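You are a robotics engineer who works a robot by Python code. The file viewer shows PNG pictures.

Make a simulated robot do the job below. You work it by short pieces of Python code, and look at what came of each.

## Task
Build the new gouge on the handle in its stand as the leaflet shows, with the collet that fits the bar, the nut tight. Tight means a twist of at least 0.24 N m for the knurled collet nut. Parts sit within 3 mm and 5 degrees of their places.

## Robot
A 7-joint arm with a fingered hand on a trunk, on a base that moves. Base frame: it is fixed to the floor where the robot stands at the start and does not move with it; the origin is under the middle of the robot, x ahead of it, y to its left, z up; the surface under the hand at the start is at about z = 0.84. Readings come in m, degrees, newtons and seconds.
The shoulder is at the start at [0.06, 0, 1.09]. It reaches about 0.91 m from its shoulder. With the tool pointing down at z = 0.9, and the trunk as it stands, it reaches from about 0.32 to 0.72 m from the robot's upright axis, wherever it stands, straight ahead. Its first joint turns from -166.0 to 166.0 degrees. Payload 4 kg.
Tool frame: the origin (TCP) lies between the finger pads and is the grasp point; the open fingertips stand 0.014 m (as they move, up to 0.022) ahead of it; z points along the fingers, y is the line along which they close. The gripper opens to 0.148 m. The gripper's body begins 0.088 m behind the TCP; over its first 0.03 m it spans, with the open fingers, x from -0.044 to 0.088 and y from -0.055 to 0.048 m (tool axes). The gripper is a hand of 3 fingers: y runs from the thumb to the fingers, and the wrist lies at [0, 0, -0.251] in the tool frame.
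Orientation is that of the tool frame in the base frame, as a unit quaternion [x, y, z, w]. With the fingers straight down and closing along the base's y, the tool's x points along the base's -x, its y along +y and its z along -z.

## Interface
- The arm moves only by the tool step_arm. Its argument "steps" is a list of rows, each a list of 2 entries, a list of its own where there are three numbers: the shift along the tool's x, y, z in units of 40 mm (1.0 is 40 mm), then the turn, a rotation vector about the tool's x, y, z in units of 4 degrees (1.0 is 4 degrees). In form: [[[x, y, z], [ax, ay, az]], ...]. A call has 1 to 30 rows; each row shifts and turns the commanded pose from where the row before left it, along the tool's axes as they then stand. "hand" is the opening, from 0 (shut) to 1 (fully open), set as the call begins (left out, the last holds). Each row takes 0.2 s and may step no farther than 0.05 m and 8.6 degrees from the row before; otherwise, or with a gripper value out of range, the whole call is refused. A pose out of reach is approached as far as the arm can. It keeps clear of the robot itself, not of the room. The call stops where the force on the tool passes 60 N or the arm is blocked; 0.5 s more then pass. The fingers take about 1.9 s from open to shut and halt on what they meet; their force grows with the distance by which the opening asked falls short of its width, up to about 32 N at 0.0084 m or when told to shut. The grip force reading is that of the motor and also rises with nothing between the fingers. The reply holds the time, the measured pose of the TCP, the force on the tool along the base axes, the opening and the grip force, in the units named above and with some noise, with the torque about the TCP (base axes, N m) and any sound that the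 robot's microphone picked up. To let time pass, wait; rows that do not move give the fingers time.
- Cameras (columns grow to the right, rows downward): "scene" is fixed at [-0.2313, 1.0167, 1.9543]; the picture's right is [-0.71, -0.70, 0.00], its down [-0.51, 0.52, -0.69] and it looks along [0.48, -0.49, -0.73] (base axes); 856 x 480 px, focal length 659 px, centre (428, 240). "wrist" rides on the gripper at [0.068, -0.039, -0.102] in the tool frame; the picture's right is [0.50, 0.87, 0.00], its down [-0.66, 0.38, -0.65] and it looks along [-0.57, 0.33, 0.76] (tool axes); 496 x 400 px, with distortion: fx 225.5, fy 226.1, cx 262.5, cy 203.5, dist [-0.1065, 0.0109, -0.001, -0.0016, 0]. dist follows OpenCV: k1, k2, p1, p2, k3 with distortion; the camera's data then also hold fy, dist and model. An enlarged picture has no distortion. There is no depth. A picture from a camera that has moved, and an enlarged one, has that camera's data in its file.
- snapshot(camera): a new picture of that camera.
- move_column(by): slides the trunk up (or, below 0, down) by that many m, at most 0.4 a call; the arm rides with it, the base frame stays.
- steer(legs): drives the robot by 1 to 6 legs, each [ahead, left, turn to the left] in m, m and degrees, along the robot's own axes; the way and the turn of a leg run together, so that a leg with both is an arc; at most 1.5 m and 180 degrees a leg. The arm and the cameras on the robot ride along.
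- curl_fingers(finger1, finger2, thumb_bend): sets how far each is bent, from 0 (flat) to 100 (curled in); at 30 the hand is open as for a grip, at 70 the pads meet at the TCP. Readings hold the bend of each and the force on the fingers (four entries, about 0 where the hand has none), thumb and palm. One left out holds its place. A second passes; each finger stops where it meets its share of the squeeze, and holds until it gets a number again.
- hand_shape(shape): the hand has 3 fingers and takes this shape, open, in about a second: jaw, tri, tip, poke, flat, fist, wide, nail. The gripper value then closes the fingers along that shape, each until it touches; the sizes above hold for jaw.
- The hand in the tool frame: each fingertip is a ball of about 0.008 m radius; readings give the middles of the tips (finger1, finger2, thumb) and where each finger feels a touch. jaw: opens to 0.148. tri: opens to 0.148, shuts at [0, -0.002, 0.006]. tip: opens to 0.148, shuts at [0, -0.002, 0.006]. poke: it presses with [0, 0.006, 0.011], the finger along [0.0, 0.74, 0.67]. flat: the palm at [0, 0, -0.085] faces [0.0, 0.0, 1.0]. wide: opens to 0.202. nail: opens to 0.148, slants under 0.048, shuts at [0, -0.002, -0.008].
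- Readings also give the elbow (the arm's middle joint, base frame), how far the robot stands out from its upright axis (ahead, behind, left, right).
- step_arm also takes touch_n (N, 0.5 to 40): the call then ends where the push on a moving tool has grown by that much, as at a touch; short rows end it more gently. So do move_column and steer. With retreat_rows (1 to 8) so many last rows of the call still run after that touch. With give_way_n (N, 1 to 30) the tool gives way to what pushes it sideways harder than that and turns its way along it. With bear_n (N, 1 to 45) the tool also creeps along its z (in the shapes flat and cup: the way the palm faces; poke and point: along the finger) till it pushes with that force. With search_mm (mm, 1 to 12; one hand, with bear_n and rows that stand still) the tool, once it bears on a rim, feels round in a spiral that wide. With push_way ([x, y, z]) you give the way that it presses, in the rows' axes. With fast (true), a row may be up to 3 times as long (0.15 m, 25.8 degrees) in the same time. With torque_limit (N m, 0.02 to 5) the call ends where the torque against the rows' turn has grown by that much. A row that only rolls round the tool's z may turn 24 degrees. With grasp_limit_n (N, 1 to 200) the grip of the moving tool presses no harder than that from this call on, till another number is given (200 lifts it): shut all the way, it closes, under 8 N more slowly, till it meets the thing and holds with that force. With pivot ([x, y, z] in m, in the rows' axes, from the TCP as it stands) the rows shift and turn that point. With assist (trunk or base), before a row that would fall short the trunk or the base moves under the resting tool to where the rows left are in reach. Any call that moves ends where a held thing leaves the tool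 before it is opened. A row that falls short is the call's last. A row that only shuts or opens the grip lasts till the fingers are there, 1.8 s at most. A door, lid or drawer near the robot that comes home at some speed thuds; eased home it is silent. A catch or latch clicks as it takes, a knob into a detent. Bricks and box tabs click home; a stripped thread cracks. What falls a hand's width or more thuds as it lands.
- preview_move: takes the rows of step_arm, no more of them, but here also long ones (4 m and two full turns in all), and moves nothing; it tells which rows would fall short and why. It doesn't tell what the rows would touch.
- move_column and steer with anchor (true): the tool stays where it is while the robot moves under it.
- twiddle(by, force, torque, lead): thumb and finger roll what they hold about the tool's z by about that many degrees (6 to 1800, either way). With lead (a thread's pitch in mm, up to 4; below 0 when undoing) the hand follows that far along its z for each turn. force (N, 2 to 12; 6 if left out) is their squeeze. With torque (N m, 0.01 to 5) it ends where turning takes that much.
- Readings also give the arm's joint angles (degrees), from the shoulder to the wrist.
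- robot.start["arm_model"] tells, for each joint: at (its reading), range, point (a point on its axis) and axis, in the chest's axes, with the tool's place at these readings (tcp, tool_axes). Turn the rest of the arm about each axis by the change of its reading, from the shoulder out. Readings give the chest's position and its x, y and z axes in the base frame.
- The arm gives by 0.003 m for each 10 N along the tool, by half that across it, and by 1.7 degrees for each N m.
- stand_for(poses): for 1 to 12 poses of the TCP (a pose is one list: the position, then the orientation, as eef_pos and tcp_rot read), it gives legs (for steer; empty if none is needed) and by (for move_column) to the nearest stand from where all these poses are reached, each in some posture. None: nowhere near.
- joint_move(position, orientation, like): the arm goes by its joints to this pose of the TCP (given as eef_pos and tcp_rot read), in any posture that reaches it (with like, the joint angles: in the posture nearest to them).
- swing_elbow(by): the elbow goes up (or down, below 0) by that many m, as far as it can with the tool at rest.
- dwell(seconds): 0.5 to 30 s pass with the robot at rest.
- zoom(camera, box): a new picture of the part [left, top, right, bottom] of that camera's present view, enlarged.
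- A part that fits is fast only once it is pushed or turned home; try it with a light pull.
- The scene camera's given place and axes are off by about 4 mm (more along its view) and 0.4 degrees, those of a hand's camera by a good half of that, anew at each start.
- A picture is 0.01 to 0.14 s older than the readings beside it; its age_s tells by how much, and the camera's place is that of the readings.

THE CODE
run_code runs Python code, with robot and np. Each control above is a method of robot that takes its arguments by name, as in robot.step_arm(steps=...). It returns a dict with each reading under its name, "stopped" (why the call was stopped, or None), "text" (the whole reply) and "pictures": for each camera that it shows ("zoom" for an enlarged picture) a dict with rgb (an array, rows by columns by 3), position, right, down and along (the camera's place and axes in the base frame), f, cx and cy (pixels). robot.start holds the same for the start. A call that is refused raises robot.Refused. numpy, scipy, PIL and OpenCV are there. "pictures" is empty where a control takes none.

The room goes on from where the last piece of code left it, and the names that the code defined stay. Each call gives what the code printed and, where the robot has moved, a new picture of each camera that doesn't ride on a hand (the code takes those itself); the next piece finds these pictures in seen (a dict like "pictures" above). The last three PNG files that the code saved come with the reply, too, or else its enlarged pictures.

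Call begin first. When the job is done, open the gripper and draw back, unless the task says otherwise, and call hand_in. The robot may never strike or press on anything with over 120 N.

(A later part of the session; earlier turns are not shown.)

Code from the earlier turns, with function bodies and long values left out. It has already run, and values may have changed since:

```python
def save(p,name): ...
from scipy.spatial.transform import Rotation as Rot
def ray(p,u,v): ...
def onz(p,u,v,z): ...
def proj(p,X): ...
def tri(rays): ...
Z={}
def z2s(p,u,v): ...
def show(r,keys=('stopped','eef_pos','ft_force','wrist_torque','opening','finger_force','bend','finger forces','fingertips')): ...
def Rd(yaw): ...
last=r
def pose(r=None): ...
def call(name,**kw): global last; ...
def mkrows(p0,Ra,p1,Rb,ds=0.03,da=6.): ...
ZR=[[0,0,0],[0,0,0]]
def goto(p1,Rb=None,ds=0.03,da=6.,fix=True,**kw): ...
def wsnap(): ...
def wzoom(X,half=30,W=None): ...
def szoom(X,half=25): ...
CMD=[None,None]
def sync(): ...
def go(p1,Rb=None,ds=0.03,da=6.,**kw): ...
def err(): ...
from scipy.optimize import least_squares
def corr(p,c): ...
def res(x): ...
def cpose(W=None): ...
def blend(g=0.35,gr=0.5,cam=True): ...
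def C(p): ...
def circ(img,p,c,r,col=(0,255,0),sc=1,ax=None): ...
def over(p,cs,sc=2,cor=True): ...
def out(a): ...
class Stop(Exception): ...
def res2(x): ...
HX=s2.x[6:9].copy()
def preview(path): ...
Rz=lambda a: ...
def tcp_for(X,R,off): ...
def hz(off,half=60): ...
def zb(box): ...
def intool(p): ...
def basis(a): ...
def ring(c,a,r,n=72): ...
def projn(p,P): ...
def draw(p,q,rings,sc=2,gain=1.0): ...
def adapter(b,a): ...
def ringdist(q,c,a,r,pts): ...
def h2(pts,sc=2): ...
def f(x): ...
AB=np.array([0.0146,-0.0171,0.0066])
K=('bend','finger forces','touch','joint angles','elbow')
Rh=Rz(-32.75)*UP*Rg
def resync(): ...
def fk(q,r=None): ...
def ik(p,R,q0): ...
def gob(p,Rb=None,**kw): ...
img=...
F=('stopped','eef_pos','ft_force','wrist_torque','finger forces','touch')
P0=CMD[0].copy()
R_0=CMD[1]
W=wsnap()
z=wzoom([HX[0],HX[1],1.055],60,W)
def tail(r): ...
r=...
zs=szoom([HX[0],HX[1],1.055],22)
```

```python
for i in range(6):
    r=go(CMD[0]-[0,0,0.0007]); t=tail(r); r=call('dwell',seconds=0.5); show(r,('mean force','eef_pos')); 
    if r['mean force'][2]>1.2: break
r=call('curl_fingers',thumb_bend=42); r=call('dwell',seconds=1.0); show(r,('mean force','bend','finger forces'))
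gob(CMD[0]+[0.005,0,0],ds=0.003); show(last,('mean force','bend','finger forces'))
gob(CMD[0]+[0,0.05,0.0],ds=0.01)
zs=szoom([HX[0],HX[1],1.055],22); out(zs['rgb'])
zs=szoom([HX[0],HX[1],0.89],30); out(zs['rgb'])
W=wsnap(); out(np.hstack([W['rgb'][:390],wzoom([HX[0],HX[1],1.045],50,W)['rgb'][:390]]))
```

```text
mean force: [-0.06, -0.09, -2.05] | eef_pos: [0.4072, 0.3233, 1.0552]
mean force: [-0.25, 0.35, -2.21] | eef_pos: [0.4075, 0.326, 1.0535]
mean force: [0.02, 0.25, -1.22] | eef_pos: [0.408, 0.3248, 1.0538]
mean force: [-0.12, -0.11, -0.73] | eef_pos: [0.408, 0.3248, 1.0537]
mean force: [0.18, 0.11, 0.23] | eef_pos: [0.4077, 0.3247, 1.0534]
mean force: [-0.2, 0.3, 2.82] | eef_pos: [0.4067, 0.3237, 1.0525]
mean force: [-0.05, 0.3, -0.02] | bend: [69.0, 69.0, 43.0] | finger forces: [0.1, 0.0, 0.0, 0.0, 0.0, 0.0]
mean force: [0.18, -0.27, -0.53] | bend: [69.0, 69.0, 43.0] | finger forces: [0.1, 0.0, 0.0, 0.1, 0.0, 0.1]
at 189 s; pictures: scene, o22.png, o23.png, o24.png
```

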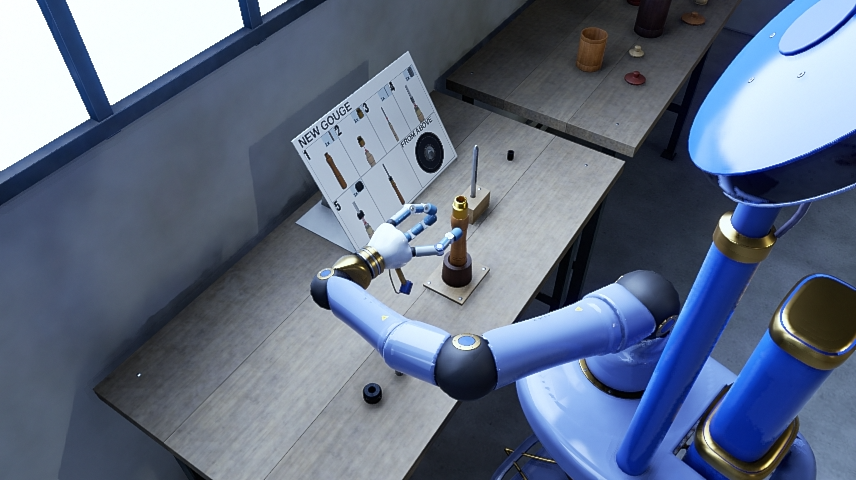

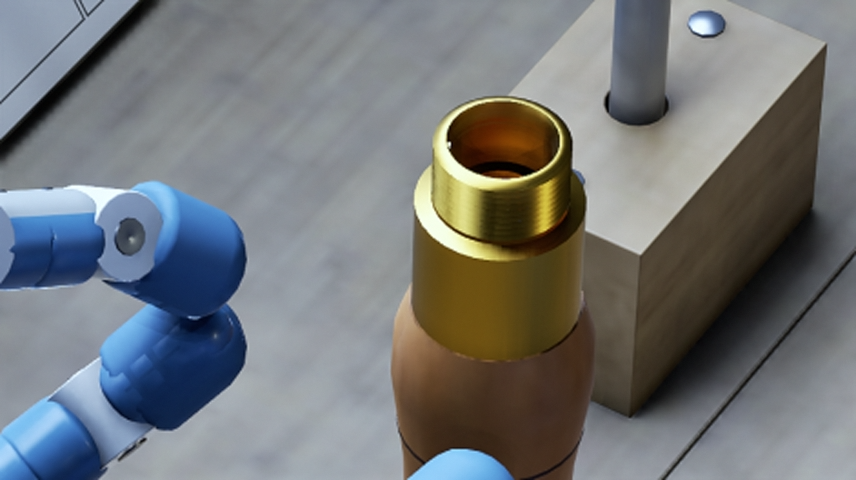

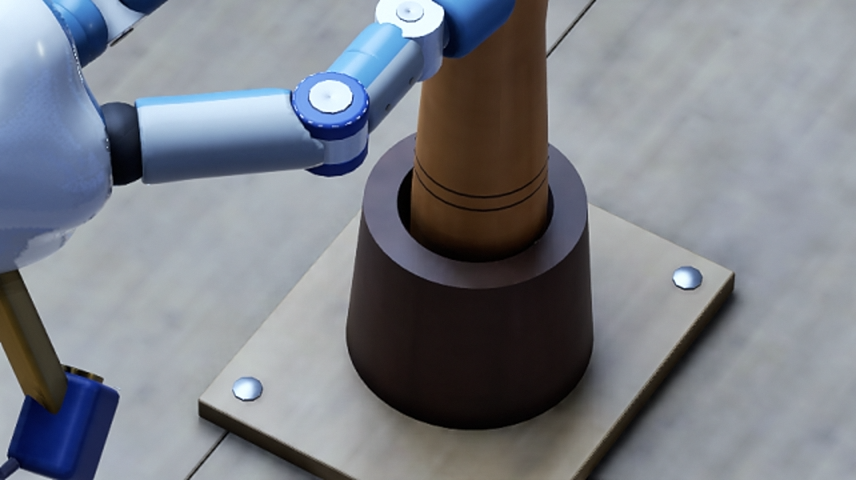

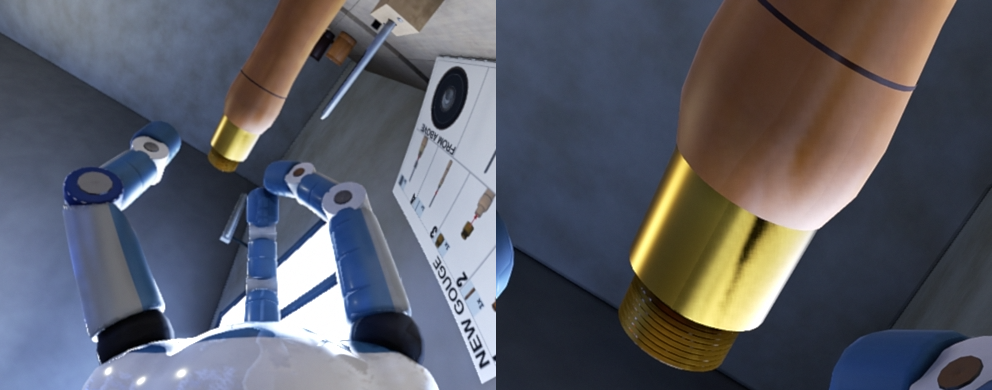

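```python
gob([0.40,0.41,1.14],ds=0.02)
gob([0.39,0.38,1.16],Rd(-90),ds=0.02,da=5); print(last['joint angles'])
r=call('hand_shape',shape='jaw'); show(r,('bend','opening'))
BT=np.array([0.497,0.143,1.052])
gob([BT[0],BT[1],1.15],Rd(-60))
VR=[]
for yaw in (-60,-150,30):
    r=gob([BT[0],BT[1],1.085],Rd(yaw)); print(err(),r['joint angles'])
    W=wsnap(); z=wzoom(BT-[0,0,0.01],34,W); z2=wzoom([BT[0],BT[1],0.90],34,W); VR.append((last,W,z,z2))
out(np.vstack([np.hstack([v[2]['rgb'][:390] for v in VR]),np.hstack([v[3]['rgb'][:390] for v in VR])]))
```

```text
[-71.8, 19.2, -76.0, 90.7, 18.7, 84.8, -5.0]
bend: [39.0, 39.0, 41.0] | opening: 0.1088
(array([-0.8356, -0.3285, -0.1538]), array([ 0.0339, -0.0729,  0.0083])) [-14.1, 39.4, -55.1, 71.3, 31.6, 84.4, -67.2]
(array([-2.1004,  0.4386, -0.0232]), array([-0.0863,  0.1104, -0.0954])) [-19.8, 47.4, -72.0, 71.2, 44.3, 90.2, 15.8]
NOTE ['out of reach, approached as far as the arm can: row 29 (row 29: joint 6, 7 at its end (1 is at the shoulder); short by 0.002 m and 3.0 degrees)'] [-3.8 -2.   0.6] [-0.1108 -0.0297  9.0071]
Traceback (most recent call last):
  File "code33", line 9, in <module>
    r=gob([BT[0],BT[1],1.085],Rd(yaw)); print(err(),r['joint angles'])
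  File "code29", line 10, in gob
    print('NOTE',sh,e,ea); resync(); raise Stop('short')
                                     ^^^^^^^^^^^^^^^^^^^
Stop: short
at 211 s; pictures: scene, 373_zoom.png, 378_zoom.png, 379_zoom.png
```

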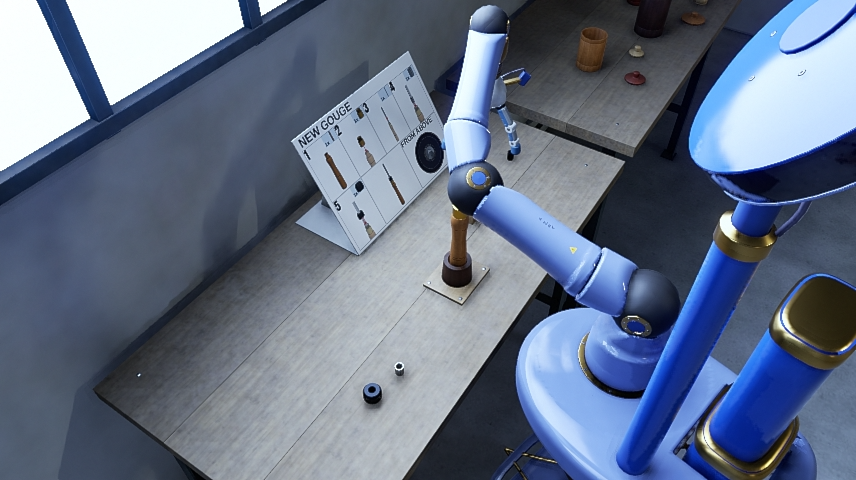

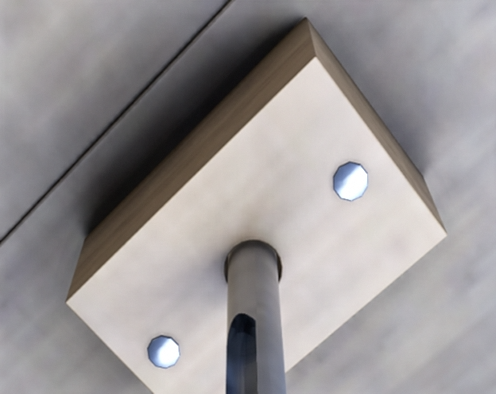

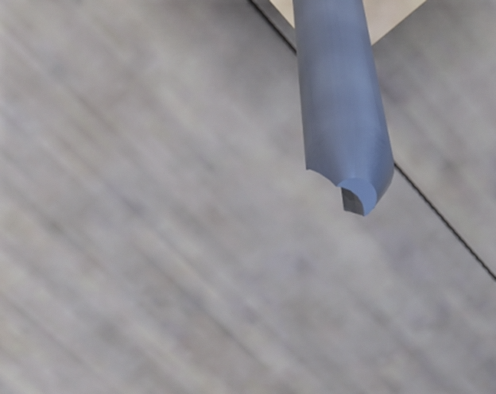

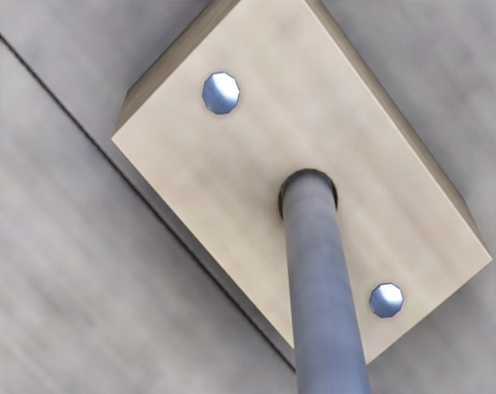

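```python
print(last['joint angles'],last['elbow'])
r=call('swing_elbow',by=0.25); print(r['joint angles'],r['elbow'],r['stopped'],err(),r['bend'])
blend()
r=gob([BT[0],BT[1],1.085],Rd(15)); print(err(),r['joint angles'],r['elbow'])
W=wsnap(); z=wzoom(BT-[0,0,0.01],34,W); z2=wzoom([BT[0],BT[1],0.90],34,W); VR.append((last,W,z,z2))
out(np.vstack([np.hstack([v[2]['rgb'][:390] for v in VR]),np.hstack([v[3]['rgb'][:390] for v in VR])]))
```

```text
[-19.1, 75.0, -112.0, 72.7, 81.2, 114.9, 172.6] [0.3103, 0.37, 1.1918]
[-19.1, 75.0, -112.0, 72.7, 81.2, 114.9, 172.6] [0.3103, 0.37, 1.1918] None (array([0.3549, 0.1256, 0.532 ]), array([-0.0694,  0.0927, -0.0117])) [30.0, 30.0, 31.0]
NOTE ['out of reach, approached as far as the arm can: row 1 (row 1: joint 6, 7 at its end (1 is at the shoulder); short by 0.002 m and 4.0 degrees)'] [-5.9 -1.7 -1.6] [-0.1144 -0.0151 24.0071]
Traceback (most recent call last):
  File "code34", line 5, in <module>
    r=gob([BT[0],BT[1],1.085],Rd(15)); print(err(),r['joint angles'],r['elbow'])
  File "code29", line 10, in gob
    print('NOTE',sh,e,ea); resync(); raise Stop('short')
                                     ^^^^^^^^^^^^^^^^^^^
Stop: short
at 212 s; pictures: scene
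```

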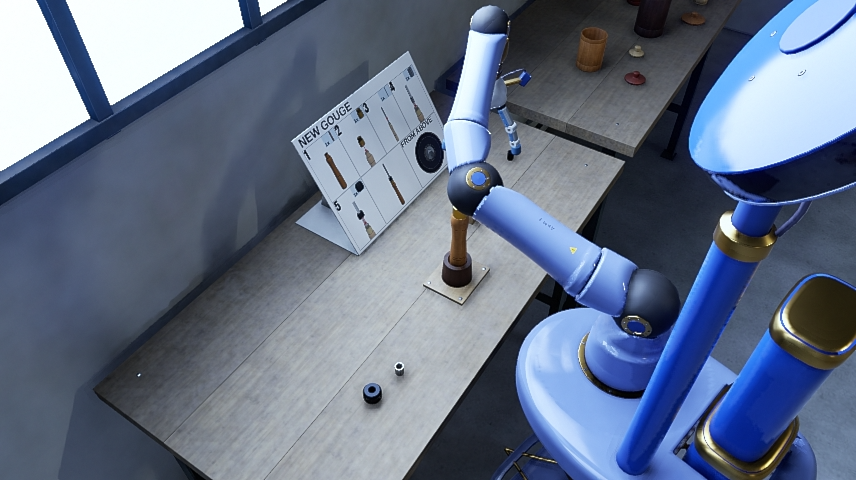

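```python
def yawof(R): 
    x=R.apply([1,0,0]); return np.degrees(np.arctan2(-x[1],-x[0]))
print(yawof(CMD[1]))
r=gob([BT[0],BT[1],1.10],Rd(85)); print(r['joint angles'],r['elbow'])
r=call('swing_elbow',by=0.25); print(r['joint angles'],r['elbow'],r['stopped'],err())
for yaw in (170,-100,-20,30):
    r=gob([BT[0],BT[1],1.10],Rd(yaw)); print(r['joint angles'],r['elbow'])
r=call('swing_elbow',by=0.25); print(r['joint angles'],r['elbow'],r['stopped'],err())
r=gob([BT[0],BT[1],1.085],Rd(30)); print(err(),r['joint angles'],r['elbow'])
W=wsnap(); z=wzoom(BT-[0,0,0.01],34,W); z2=wzoom([BT[0],BT[1],0.90],34,W); VR.append((last,W,z,z2))
out(np.vstack([np.hstack([v[2]['rgb'][:390] for v in VR]),np.hstack([v[3]['rgb'][:390] for v in VR])]))
```

```text
39.060699540257914
[-20.9, 56.9, -88.6, 68.4, 58.6, 100.4, 135.1] [0.2691, 0.3622, 1.2731]
[3.4, 31.6, -22.6, 68.4, 11.8, 82.0, 160.7] [0.1975, 0.2708, 1.3612] None (array([ 2.4473, -0.4886,  0.8225]), array([-0.0176, -0.0306, -0.1617]))
[13.8, 30.2, -5.1, 68.7, 2.7, 81.4, 81.7] [0.1873, 0.2428, 1.3632]
[23.6, 30.1, 10.6, 69.2, -5.3, 81.0, -3.6] [0.1812, 0.2224, 1.362]
[33.1, 32.0, 26.7, 68.6, -13.9, 82.4, -77.8] [0.1739, 0.1981, 1.358]
[38.3, 33.6, 35.9, 69.0, -19.1, 83.3, -124.9] [0.1715, 0.1839, 1.357]
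[33.0, 31.9, 26.6, 68.8, -13.8, 82.5, -128.1] [0.1759, 0.1979, 1.3603] None (array([ 0.4516,  0.5789, -0.0507]), array([-0.0326,  0.0596,  0.012 ]))
(array([-0.1959,  0.8758, -0.2791]), array([-0.0644,  0.122 ,  0.0657])) [33.2, 32.3, 26.5, 70.9, -14.0, 80.1, -127.8] [0.1798, 0.1976, 1.3565]
at 232 s; pictures: scene, o25.png
```

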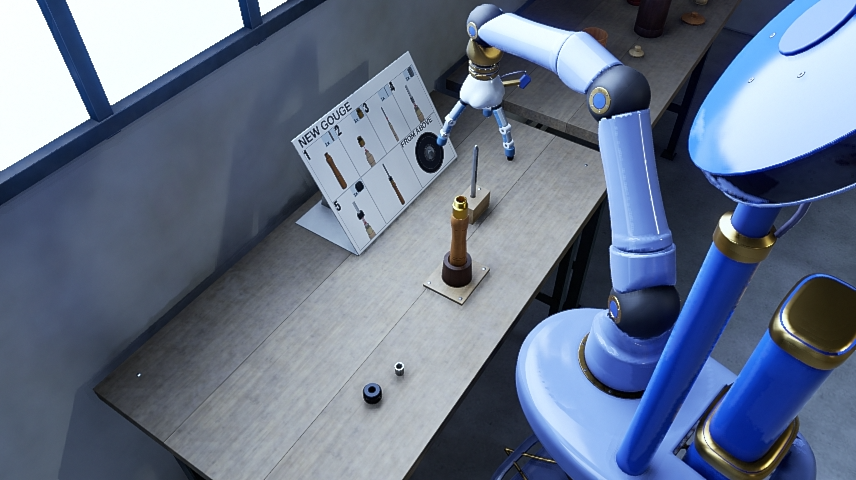

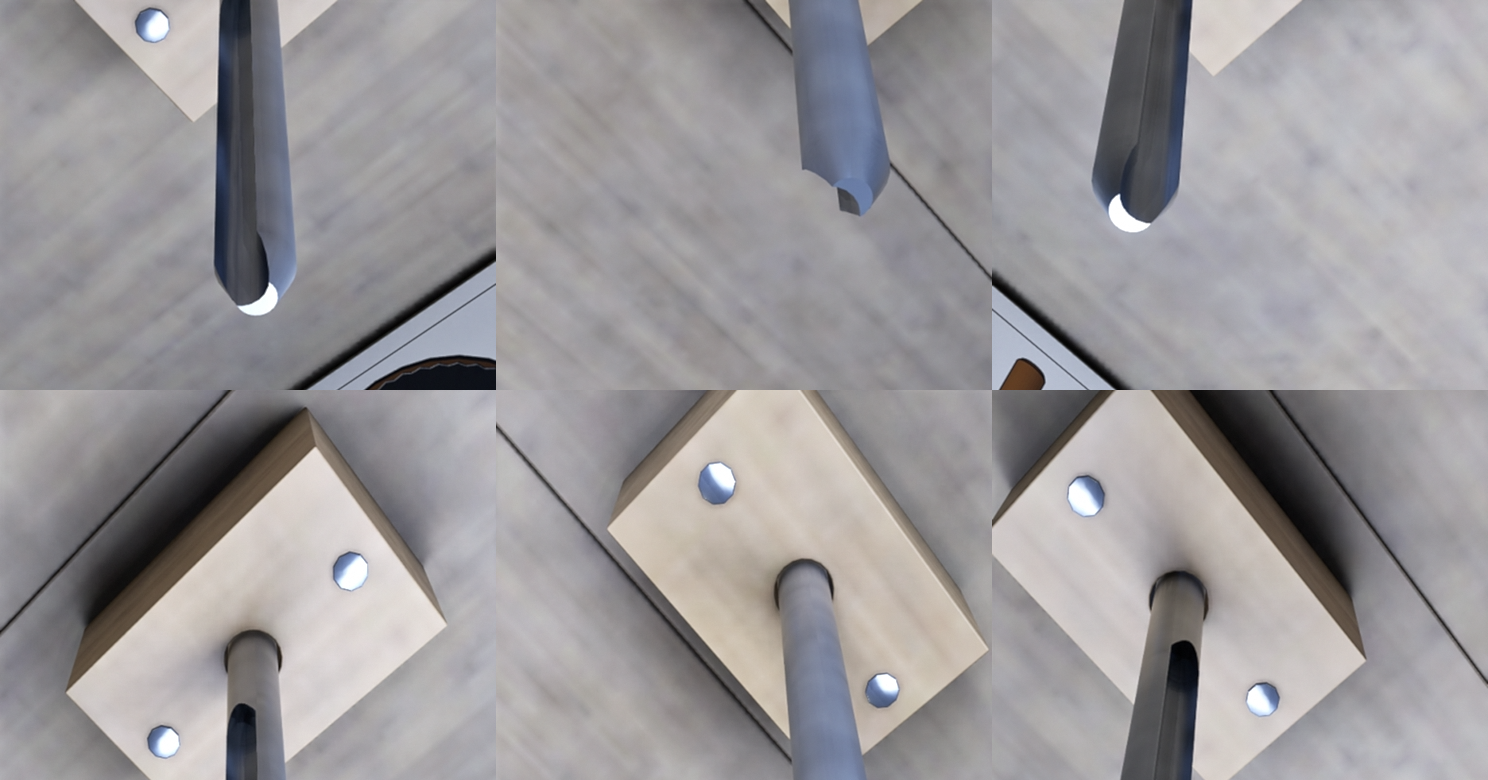

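```python
Xt,e=tri([ray(C(v[2]),*q) for v,q in zip(VR,[(257,296),(356,197),(139,212)])]); print(Xt,e)
Xh,e=tri([ray(C(v[3]),*q) for v,q in zip(VR,[(253,269),(309,199),(186,209)])]); print(Xh,e)
v=VR[0][2]; print('dia',82/v['f']*((Xt-[0,0,0.011]-C(v)['position'])@v['along']))
Rb=Rd(-18.4)
gob([Xt[0],Xt[1],1.085],Rb,hand=0.28,grasp_limit_n=20)
gz=Xt[2]-0.04; G=Xh+(Xt-Xh)*(gz-Xh[2])/(Xt[2]-Xh[2]); print(G)
gob([G[0],G[1],1.07],Rb); print(err()); show(last,('opening','bend'))
gob([G[0],G[1],gz+0.006],Rb,ds=0.01,touch_n=3); print(err())
W=wsnap(); z=wzoom(G,50,W); out(draw(z,intool(z),[([0,0,0.006],[0,0,1],0.006),([0,0,-0.034],[0,0,1],0.003)]))
```

```text
[0.5098 0.1372 1.0398] [0.000362519046421898, 0.00036180553430250847, 0.00034526721904985054]
[0.5101 0.1369 0.8898] [0.0002618490945096767, 7.354128335875332e-05, 0.0002027000018052908]
dia 0.011765319202087588
[0.5099 0.1371 0.9998]
(array([-0.6928, -0.1977, -0.1111]), array([-0.0041, -0.0582, -0.0292]))
opening: 0.0425 | bend: [59.0, 59.0, 59.0]
(array([-0.5012, -0.8717, -0.4876]), array([-0.1087, -0.0504, -0.0127]))
at 239 s; pictures: scene, o26.png
```

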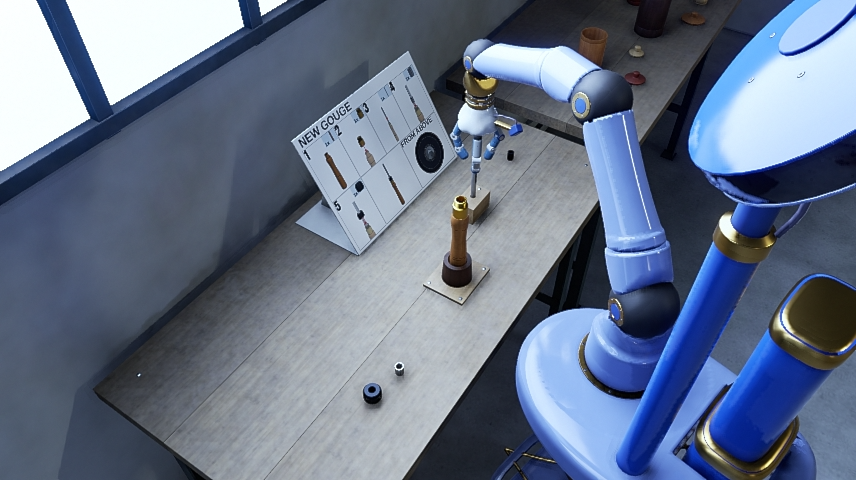

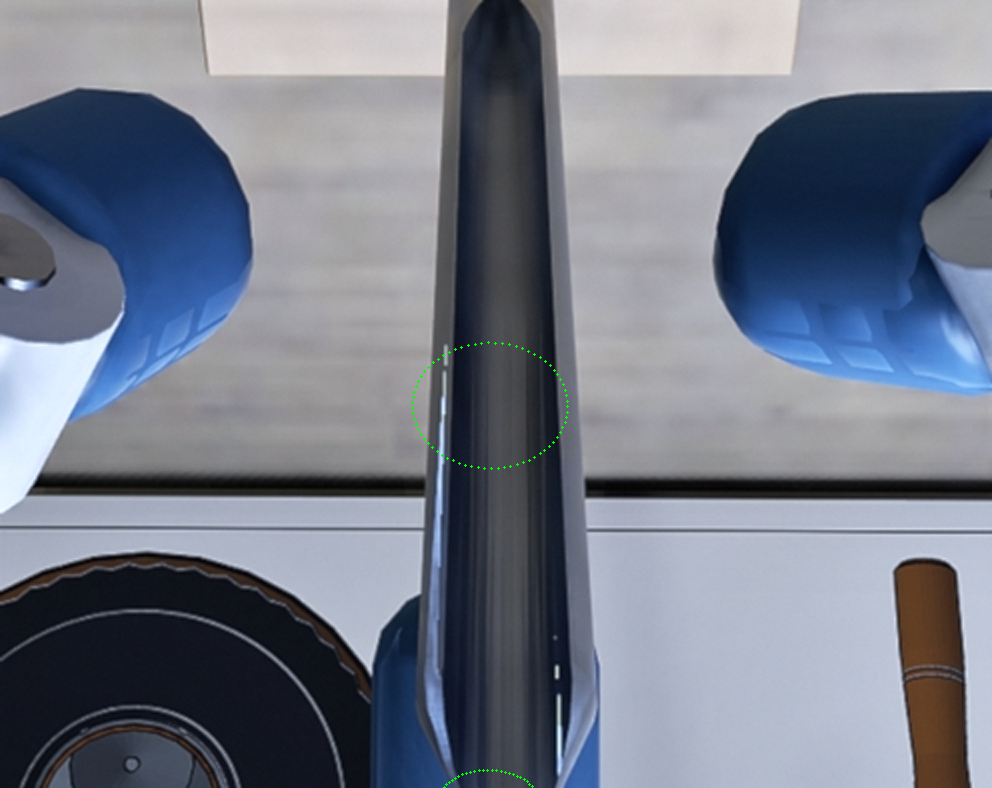

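```python
go(CMD[0]+CMD[1].apply([0.5,0.866,0])*0.0011)
r=call('step_arm',steps=[ZR],hand=0.0,grasp_limit_n=8); r=call('dwell',seconds=1.5); show(r,('opening','bend','finger forces','touch','mean force','finger_force'))
BOX=[200,130,324,260]
ims=[zb(BOX)['rgb'][:390]]
gob(CMD[0]+[0,0,0.010],ds=0.003); show(last,('bend','finger forces','touch','mean force','finger_force'))
ims.append(zb(BOX)['rgb'][:390])
r=call('dwell',seconds=8); show(last,('bend','finger forces','touch','mean force','finger_force'))
ims.append(zb(BOX)['rgb'][:390])
out(np.hstack(ims))
```

```text
opening: 0.0068 | bend: [67.0, 68.0, 69.0] | finger forces: [4.8, 4.3, 0.0, 0.1, 4.7, 0.0] | touch: [[0.0067, 0.0055, 0.0054], [-0.0036, 0.0046, 0.0054], [0.0016, -0.0029, 0.0059]] | mean force: [-0.08, -0.3, 0.12] | finger_force: 6.1
bend: [67.0, 68.0, 69.0] | finger forces: [7.1, 6.3, 0.0, 0.0, 6.3, 0.1] | touch: [[0.0068, 0.0063, 0.0049], [-0.0031, 0.0045, 0.006], [0.0009, -0.0023, 0.0059]] | mean force: [-0.04, -0.56, -1.69] | finger_force: 8.0
bend: [67.0, 68.0, 69.0] | finger forces: [7.6, 6.6, 0.0, 0.0, 5.6, 0.0] | touch: [[0.0063, 0.0051, 0.0051], [-0.0037, 0.0047, 0.0058], [0.0008, -0.0034, 0.0046]] | mean force: [0.07, -0.1, -1.27] | finger_force: 7.7
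at 252 s; pictures: scene, o27.png
```

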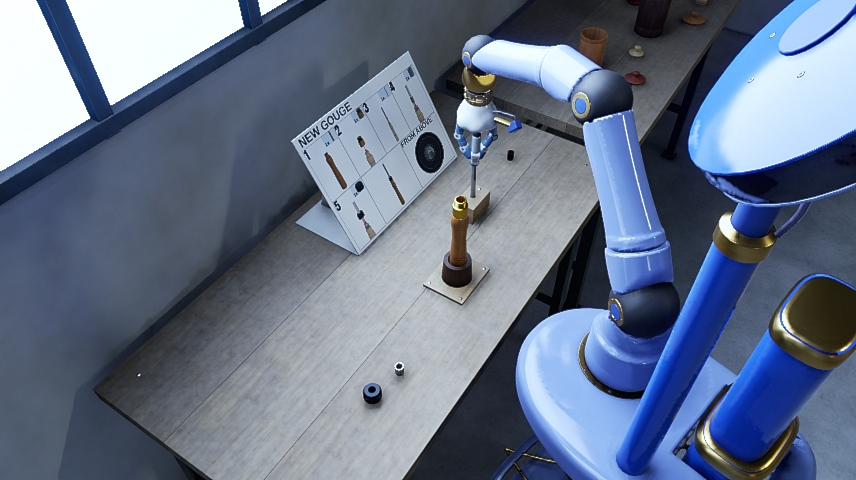

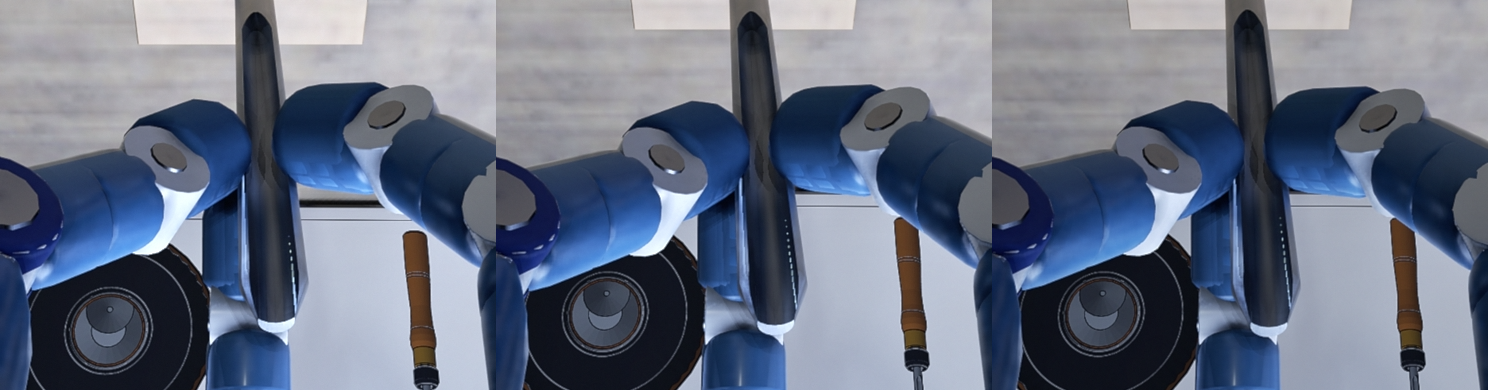

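```python
gob(CMD[0]+[0,0,0.025],ds=0.004,touch_n=3); show(last,('finger forces','touch','mean force'))
gob(CMD[0]+[0,0,0.022],ds=0.004,touch_n=3); show(last,('eef_pos','finger forces','touch','mean force'))
call('dwell',seconds=2)
z=zb(BOX); W=wsnap(); z2=wzoom([Xh[0],Xh[1],0.91],25,W)
out(np.hstack([z['rgb'][:390],z2['rgb'][:390]]))
zs=szoom([Xh[0],Xh[1],0.97],45); out(zs['rgb'])
```

```text
finger forces: [8.2, 6.9, 0.0, 0.1, 5.4, 0.0] | touch: [[0.0067, 0.0049, 0.0041], [-0.0041, 0.0047, 0.0057], [0.0009, -0.002, 0.0046]] | mean force: [-0.36, -0.17, -1.58]
eef_pos: [0.5115, 0.138, 1.0637] | finger forces: [7.9, 7.1, 0.0, 0.0, 4.6, 0.1] | touch: [[0.0071, 0.0051, 0.0053], [-0.0042, 0.0048, 0.0063], [0.0008, -0.003, 0.0062]] | mean force: [0.09, -0.33, -1.75]
at 258 s; pictures: scene, o28.png, o29.png
```

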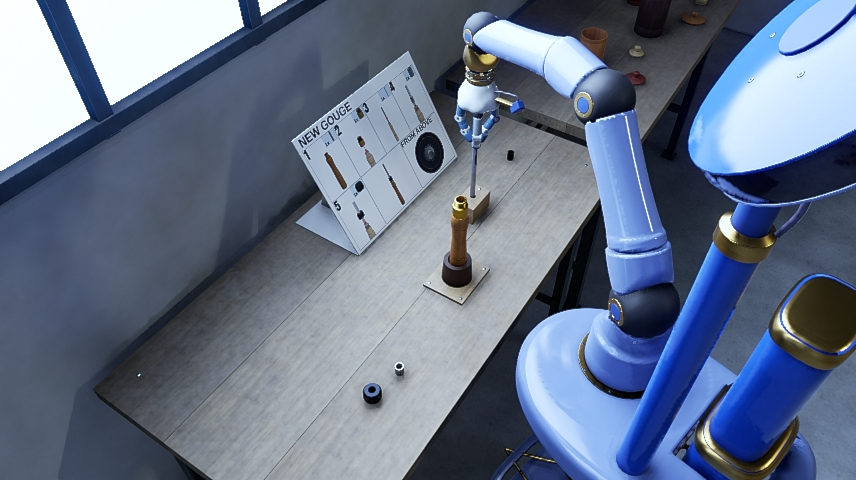

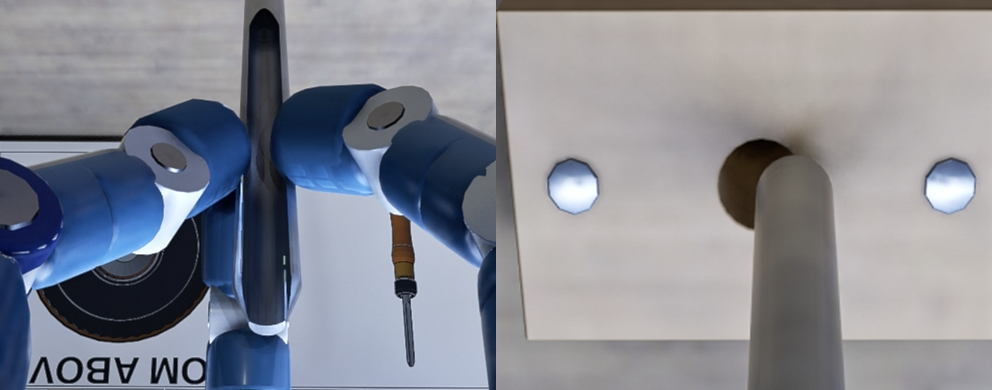

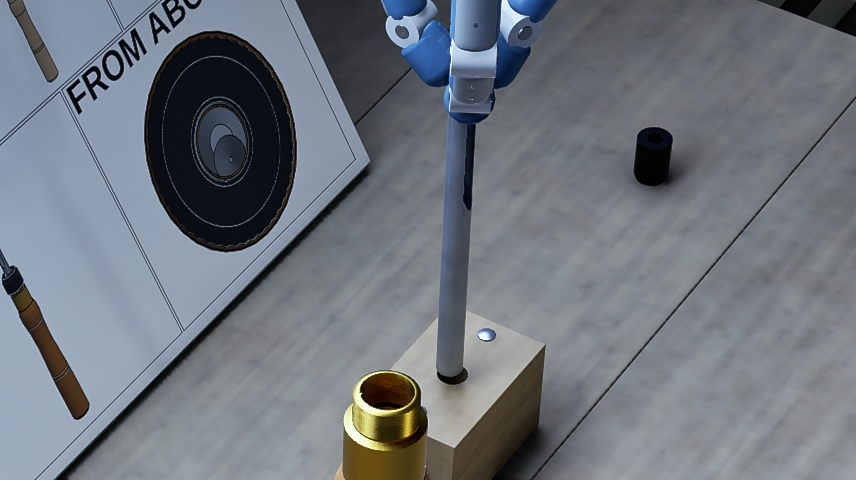

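```python
known=[(Z['htop'],(427,105),np.array([0.3904,0.3165,1.060])),(Z['brass'],(409,176),np.array([0.4962,0.6664,0.879])),(Z['bar'],(434,43),Xt),(Z['bar'],(418,311),Xh),(zs,(453,376),Xh)]
def f(c):
    o=[]
    for p,uv_,X in known:
        oo,d=ray(corr(p,c),*uv_); o+=list(np.cross(X-oo,d)/0.0005)
    return np.r_[o,c[:3]/0.004,c[3:]/np.radians(0.4)]
s4=least_squares(f,np.zeros(6),x_scale=0.001); CS=s4.x; print(CS,(s4.fun[:15].reshape(-1,3)*0.5).round(2))
def CSc(p): return corr(p,CS)
Xb,e=tri([ray(C(z2),297,190),ray(CSc(zs),450,368)]); print(Xb,e)
p,R=cpose(); print(CMD[0],CMD[1].inv().apply(Xb-CMD[0]))
print('adapter top',onz(CSc(zs),386,392,1.076))
```

```text
[ 0.0007  0.0031 -0.0017  0.0007 -0.0094 -0.0048] [[ 0.17 -0.04  0.15]
 [-0.22 -0.11 -0.11]
 [-0.37 -0.51  0.19]
 [-0.05  0.08 -0.1 ]
 [ 0.44  0.53 -0.13]]
[0.5067 0.1437 0.9006] [0.0004445535029118786, 0.0004445535029119143]
[0.5103 0.1386 1.063 ] [0.0054 0.0037 0.1624]
adapter top [0.3906 0.3154 1.076 ]
at 258 s; pictures: none, as the robot has not moved
```

```python
BB=np.array([0.0054,0.0037,0.1624]); BG=np.array([0.0013,0.0022,0.006])
def align(R,axis_tool,target=(0,0,-1)):
    a=R.apply(axis_tool); a/=np.linalg.norm(a); c=np.cross(a,target)
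    return Rot.from_rotvec(c/np.linalg.norm(c)*np.arcsin(np.linalg.norm(c)))*R
gob(CMD[0]+[0,0,0.05],ds=0.01); show(last,('finger forces',))
gob([0.43,0.18,1.20],ds=0.01); show(last,('finger forces',))
gob([0.40,0.22,1.262],ds=0.01); show(last,('finger forces','joint angles','elbow'))
AT=np.array([0.3906,0.3154,1.076])
Rv=align(Rb,BB-BG)
gob(tcp_for(AT+[0,0,0.022],Rv,BB),Rv,ds=0.008); show(last,('finger forces','touch'))
gob(tcp_for(AT+[0,0,0.008],Rv,BB),Rv,ds=0.004); print(err())
call('dwell',seconds=2); blend()
z=zb(BOX); W=wsnap(); z2=wzoom(AT,20,W)
out(np.hstack([z['rgb'][:390],z2['rgb'][:390]]))
zs=szoom(AT+[0,0,0.01],20); out(zs['rgb'])
zs2=szoom(AT+[0,0,0.06],60); out(zs2['rgb'])
```

```text
finger forces: [7.8, 7.1, 0.0, 0.0, 4.9, 0.0]
finger forces: [7.5, 6.7, 0.1, 0.0, 5.7, 0.1]
finger forces: [7.7, 6.9, 0.1, 0.1, 5.1, 0.0] | joint angles: [24.9, 12.2, 18.8, 66.8, -4.1, 101.5, -78.9] | elbow: [0.0933, 0.2655, 1.4116]
finger forces: [7.8, 6.9, 0.1, 0.1, 4.8, 0.0] | touch: [[0.0069, 0.005, 0.0049], [-0.0039, 0.0055, 0.0061], [0.0005, -0.002, 0.0045]]
(array([0.4452, 0.4717, 0.3773]), array([-0.0734, -0.0705, -0.0236]))
at 273 s; pictures: scene, o30.png, o31.png, o32.png
```

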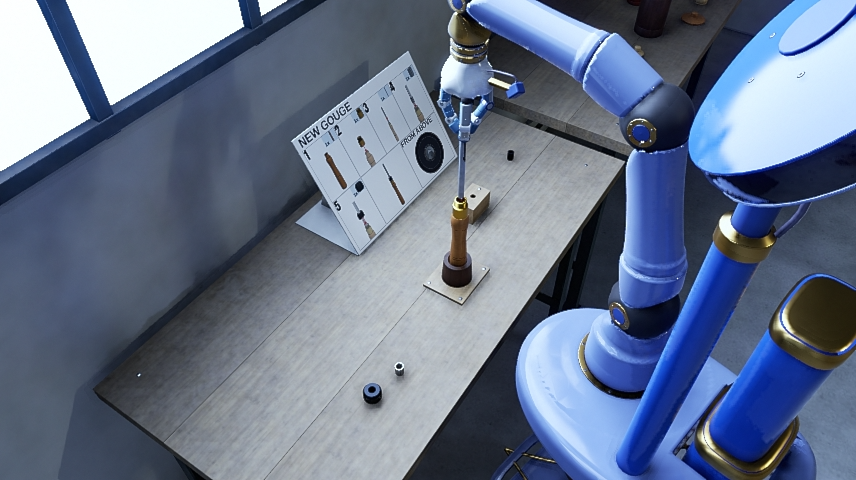

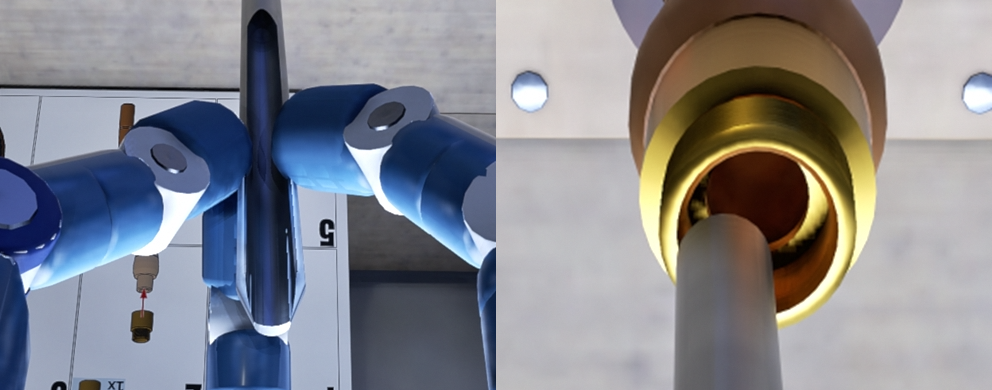

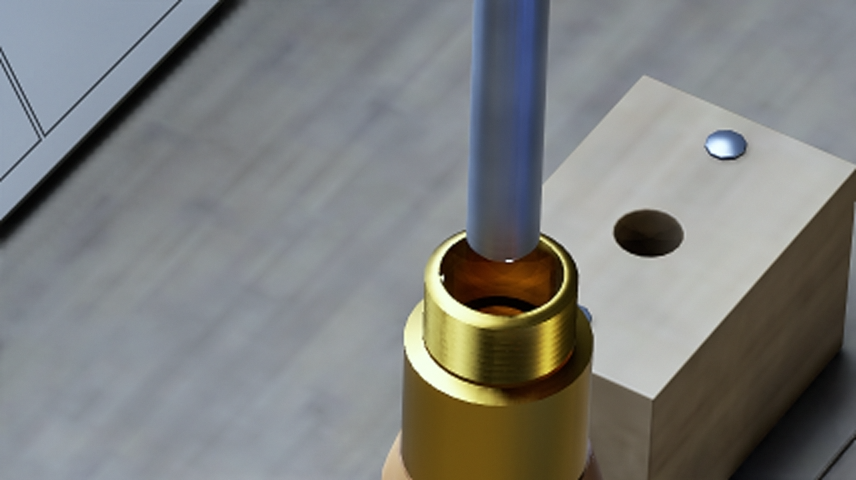

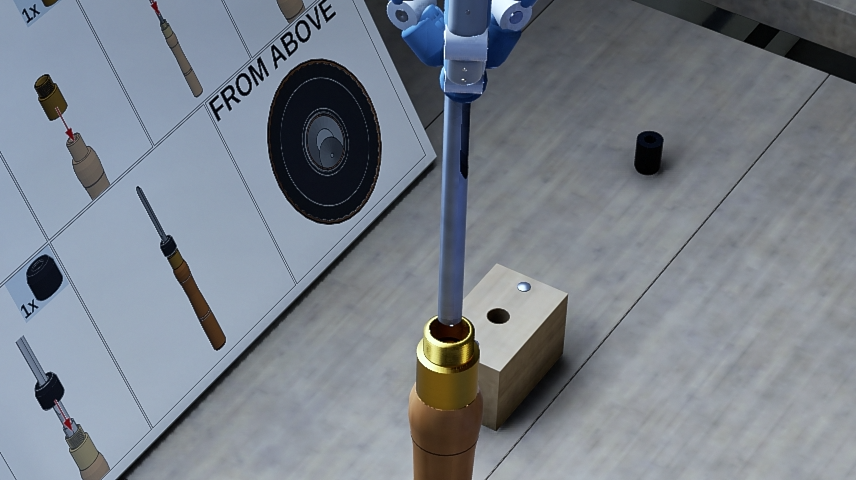

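```python
Xb,e=tri([ray(C(z2),228,258),ray(CSc(zs),504,236)]); print(Xb,e)
Xa,e=tri([ray(C(z2),264,230),ray(CSc(zs),501,279)]); print(Xa,e)
d=Xa-Xb; d[2]=0; print(d)
BB=CMD[1].inv().apply(Xb-CMD[0]); print(BB)
gob(CMD[0]+d-[0,0,0.004],ds=0.002)
call('dwell',seconds=1.5)
W=wsnap(); z2=wzoom(AT,20,W)
zs=szoom(AT+[0,0,0.01],20); out(np.hstack([z2['rgb'][:390],zs['rgb'][60:450,250:746]]))
```

```text
[0.3924 0.3134 1.0822] [0.0006040914347474442, 0.000604091434747476]
[0.3895 0.3173 1.0773] [0.0008494024534715615, 0.0008494024534715887]
[-0.0029  0.0038  0.    ]
[0.0036 0.0018 0.1643]
at 276 s; pictures: scene, o33.png
```

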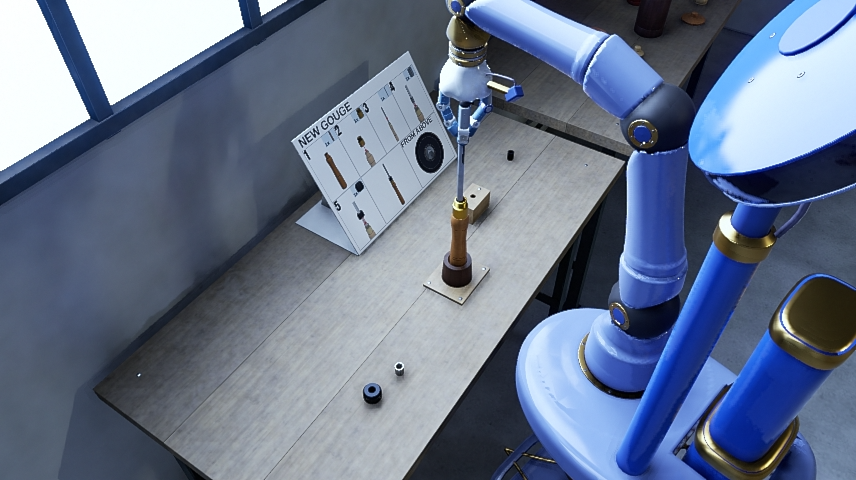

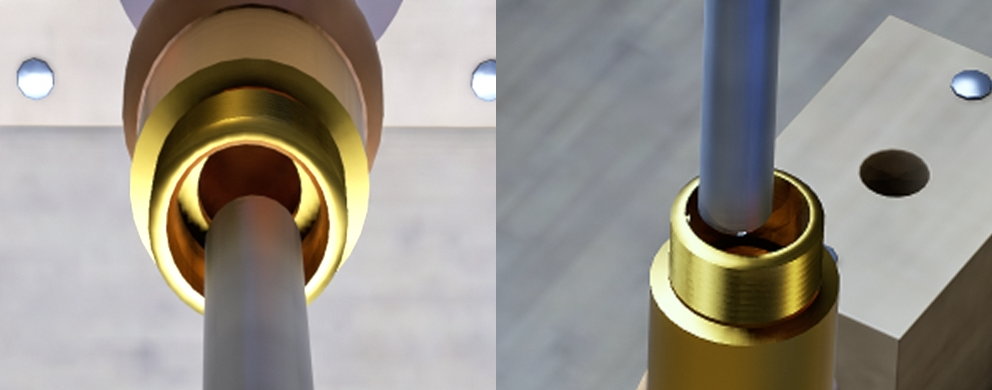

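```python
go(CMD[0]+[-0.0017,-0.0007,0]); P0=CMD[0].copy(); R_0=CMD[1]
for dz in (0.008,0.016,0.024,0.032,0.045,0.06,0.075,0.09):
    r=go(P0-[0,0,dz],ds=0.0012,touch_n=2.0); show(r,('eef_pos','ft_force','finger forces')); print(tail(r))
    if r['stopped']: break
r=call('dwell',seconds=0.6); show(r,('mean force','eef_pos','touch')); print(P0)
W=wsnap(); z2=wzoom(AT,25,W)
zs=szoom(AT+[0,0,0.01],20); out(np.hstack([z2['rgb'][:390],zs['rgb'][60:450,250:746],zb(BOX)['rgb'][:390]]))
```

```text
eef_pos: [0.3879, 0.3168, 1.2358] | ft_force: [-0.3, -0.3, -0.1] | finger forces: [7.8, 6.9, 0.0, 0.1, 5.2, 0.1]
[]
eef_pos: [0.387, 0.3162, 1.2276] | ft_force: [0.3, 0.1, -0.8] | finger forces: [7.7, 7.0, 0.0, 0.0, 4.8, 0.0]
[]
eef_pos: [0.3875, 0.3187, 1.2204] | ft_force: [-0.6, 0.1, -1.2] | finger forces: [7.8, 7.0, 0.1, 0.0, 5.2, 0.1]
[]
eef_pos: [0.3884, 0.3162, 1.2119] | ft_force: [-0.7, 0.1, -1.4] | finger forces: [7.8, 6.9, 0.1, 0.0, 5.3, 0.1]
[]
eef_pos: [0.3891, 0.3159, 1.1985] | ft_force: [0.1, 0.6, -0.5] | finger forces: [8.1, 7.2, 0.1, 0.1, 5.0, 0.0]
[]
eef_pos: [0.3904, 0.3156, 1.1835] | ft_force: [-0.7, -0.9, -1.3] | finger forces: [8.0, 7.1, 0.0, 0.0, 4.6, 0.0]
[]
STOPPED stopped in row 5: the force on the tool changed by as much as was asked; the commanded pose now lies on the row's line, as far along as the tool got
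eef_pos: [0.3892, 0.3159, 1.1789] | ft_force: [-0.5, 0.3, -1.4] | finger forces: [8.0, 7.2, 0.1, 0.0, 4.5, 0.0]
["stopped in row 5: the force on the tool changed by as much as was asked; the commanded pose now lies on the row's line, as far along as the tool got"]
mean force: [0.16, 0.31, -0.7] | eef_pos: [0.3892, 0.316, 1.1789] | touch: [[0.0064, 0.0052, 0.0052], [-0.0045, 0.005, 0.0054], [0.0011, -0.0017, 0.0054]]
[0.387  0.3167 1.2428]
at 292 s; pictures: scene, o34.png
```

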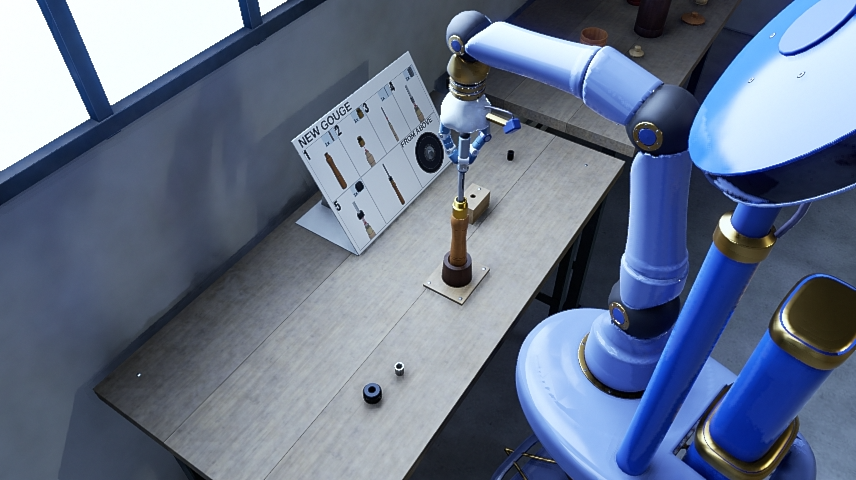

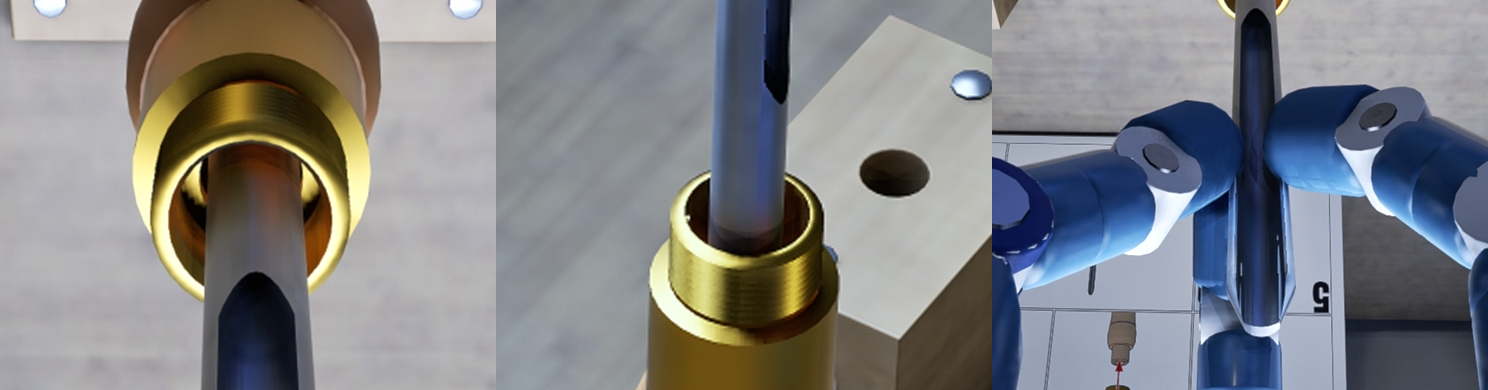

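```python
CMD[0]=np.array([0.3888,0.3162,1.1789]); CMD[1]=R_0
for i in range(14):
    r=go(CMD[0]-[0,0,0.0006]); t=tail(r); r=call('dwell',seconds=0.5); show(r,('mean force','eef_pos','finger forces')); print(t,tail(r))
    if r['mean force'][2]>7 or t or tail(r): break
out(np.hstack([wzoom(AT,25)['rgb'][:390],szoom(AT+[0,0,0.01],20)['rgb'][60:450,250:746],zb(BOX)['rgb'][:390]]))
```

```text
mean force: [0.07, 0.17, -0.11] | eef_pos: [0.3891, 0.316, 1.1788] | finger forces: [8.5, 7.1, 0.0, 0.0, 5.2, 0.1]
[] []
mean force: [0.05, 0.45, 0.19] | eef_pos: [0.3892, 0.316, 1.1788] | finger forces: [8.3, 7.1, 0.1, 0.0, 4.7, 0.1]
[] []
mean force: [0.05, -0.42, 1.26] | eef_pos: [0.3891, 0.3161, 1.1787] | finger forces: [8.6, 7.4, 0.1, 0.1, 4.8, 0.1]
['heard: snap'] []
at 295 s; pictures: scene, o35.png
```

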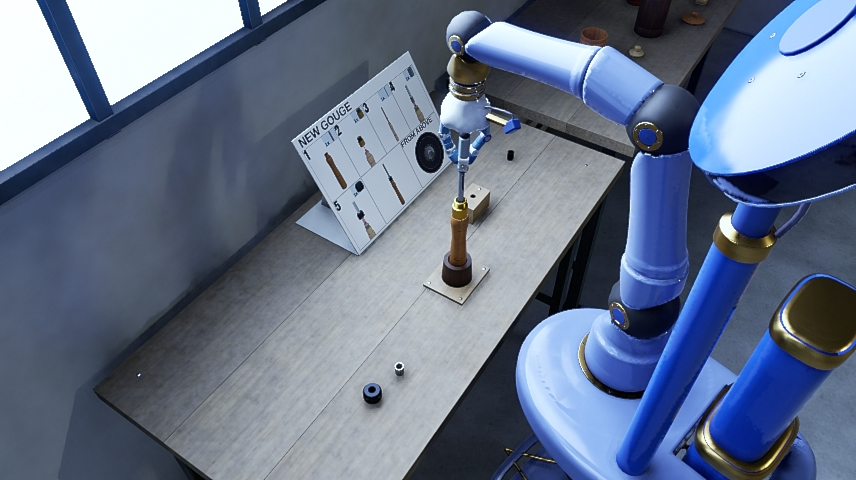

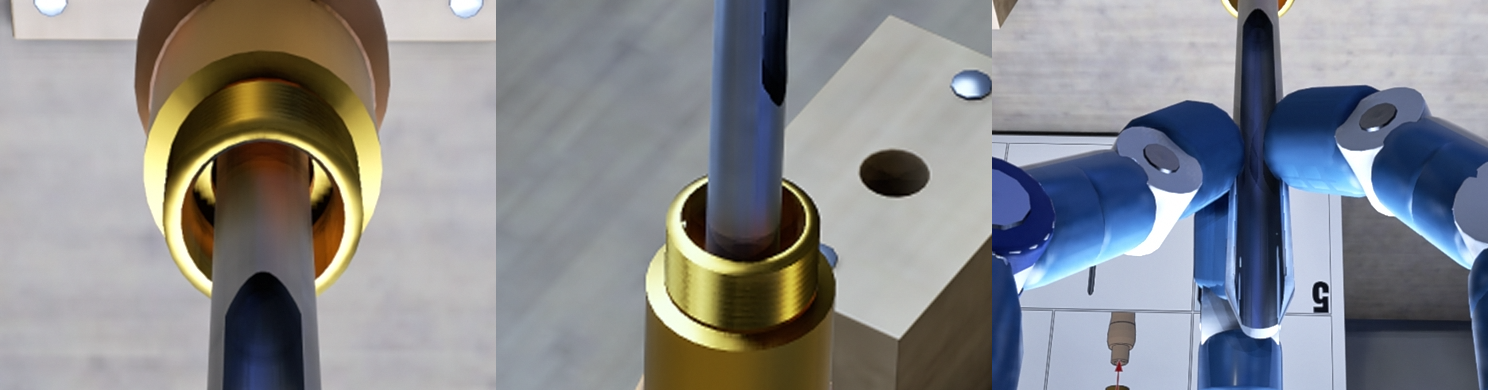

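```python
def tq(n=6):
    T=[];Fm=[]
    for i in range(n):
        r=call('step_arm',steps=[ZR]); T.append(r['wrist_torque']); Fm.append(r['ft_force'])
    return np.mean(T,0).round(3),np.mean(Fm,0).round(2)
def about(c,ang,p=None,R=None):
    p=CMD[0] if p is None else p; R=CMD[1] if R is None else R
    c=np.array([c[0],c[1],p[2]]); return c+Rz(ang).apply(p-c),Rz(ang)*R
cb=CMD[0]+CMD[1].apply(BG)
ims=[szoom(AT+[0,0,0.01],20)['rgb'][60:450,250:746]]
print(tq())
for k in range(3):
    p,R=about(cb,-4); go(p,R,da=2); print(tq(),last['finger forces'])
ims.append(szoom(AT+[0,0,0.01],20)['rgb'][60:450,250:746])
p,R=about(cb,12); go(p,R,da=2); print(tq(),last['finger forces'])
ims.append(szoom(AT+[0,0,0.01],20)['rgb'][60:450,250:746])
out(np.hstack(ims))
```

```text
(array([0.003, 0.013, 0.   ]), array([-0.07, -0.62,  1.93]))
(array([-0.012,  0.007,  0.018]), array([-0.33, -0.05,  3.08])) [9.0, 8.0, 0.1, 0.0, 5.0, 0.0]
(array([ 0.008, -0.002,  0.04 ]), array([ 0.08, -0.08,  1.03])) [8.7, 7.7, 0.0, 0.0, 5.3, 0.0]
(array([-0.003,  0.003, -0.005]), array([ 0.2 , -0.48,  0.68])) [8.2, 7.5, 0.0, 0.0, 4.8, 0.0]
(array([ 0.023, -0.007, -0.047]), array([ 0.08, -0.27,  3.87])) [8.8, 8.1, 0.0, 0.1, 5.6, 0.1]
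at 313 s; pictures: scene, o36.png
```

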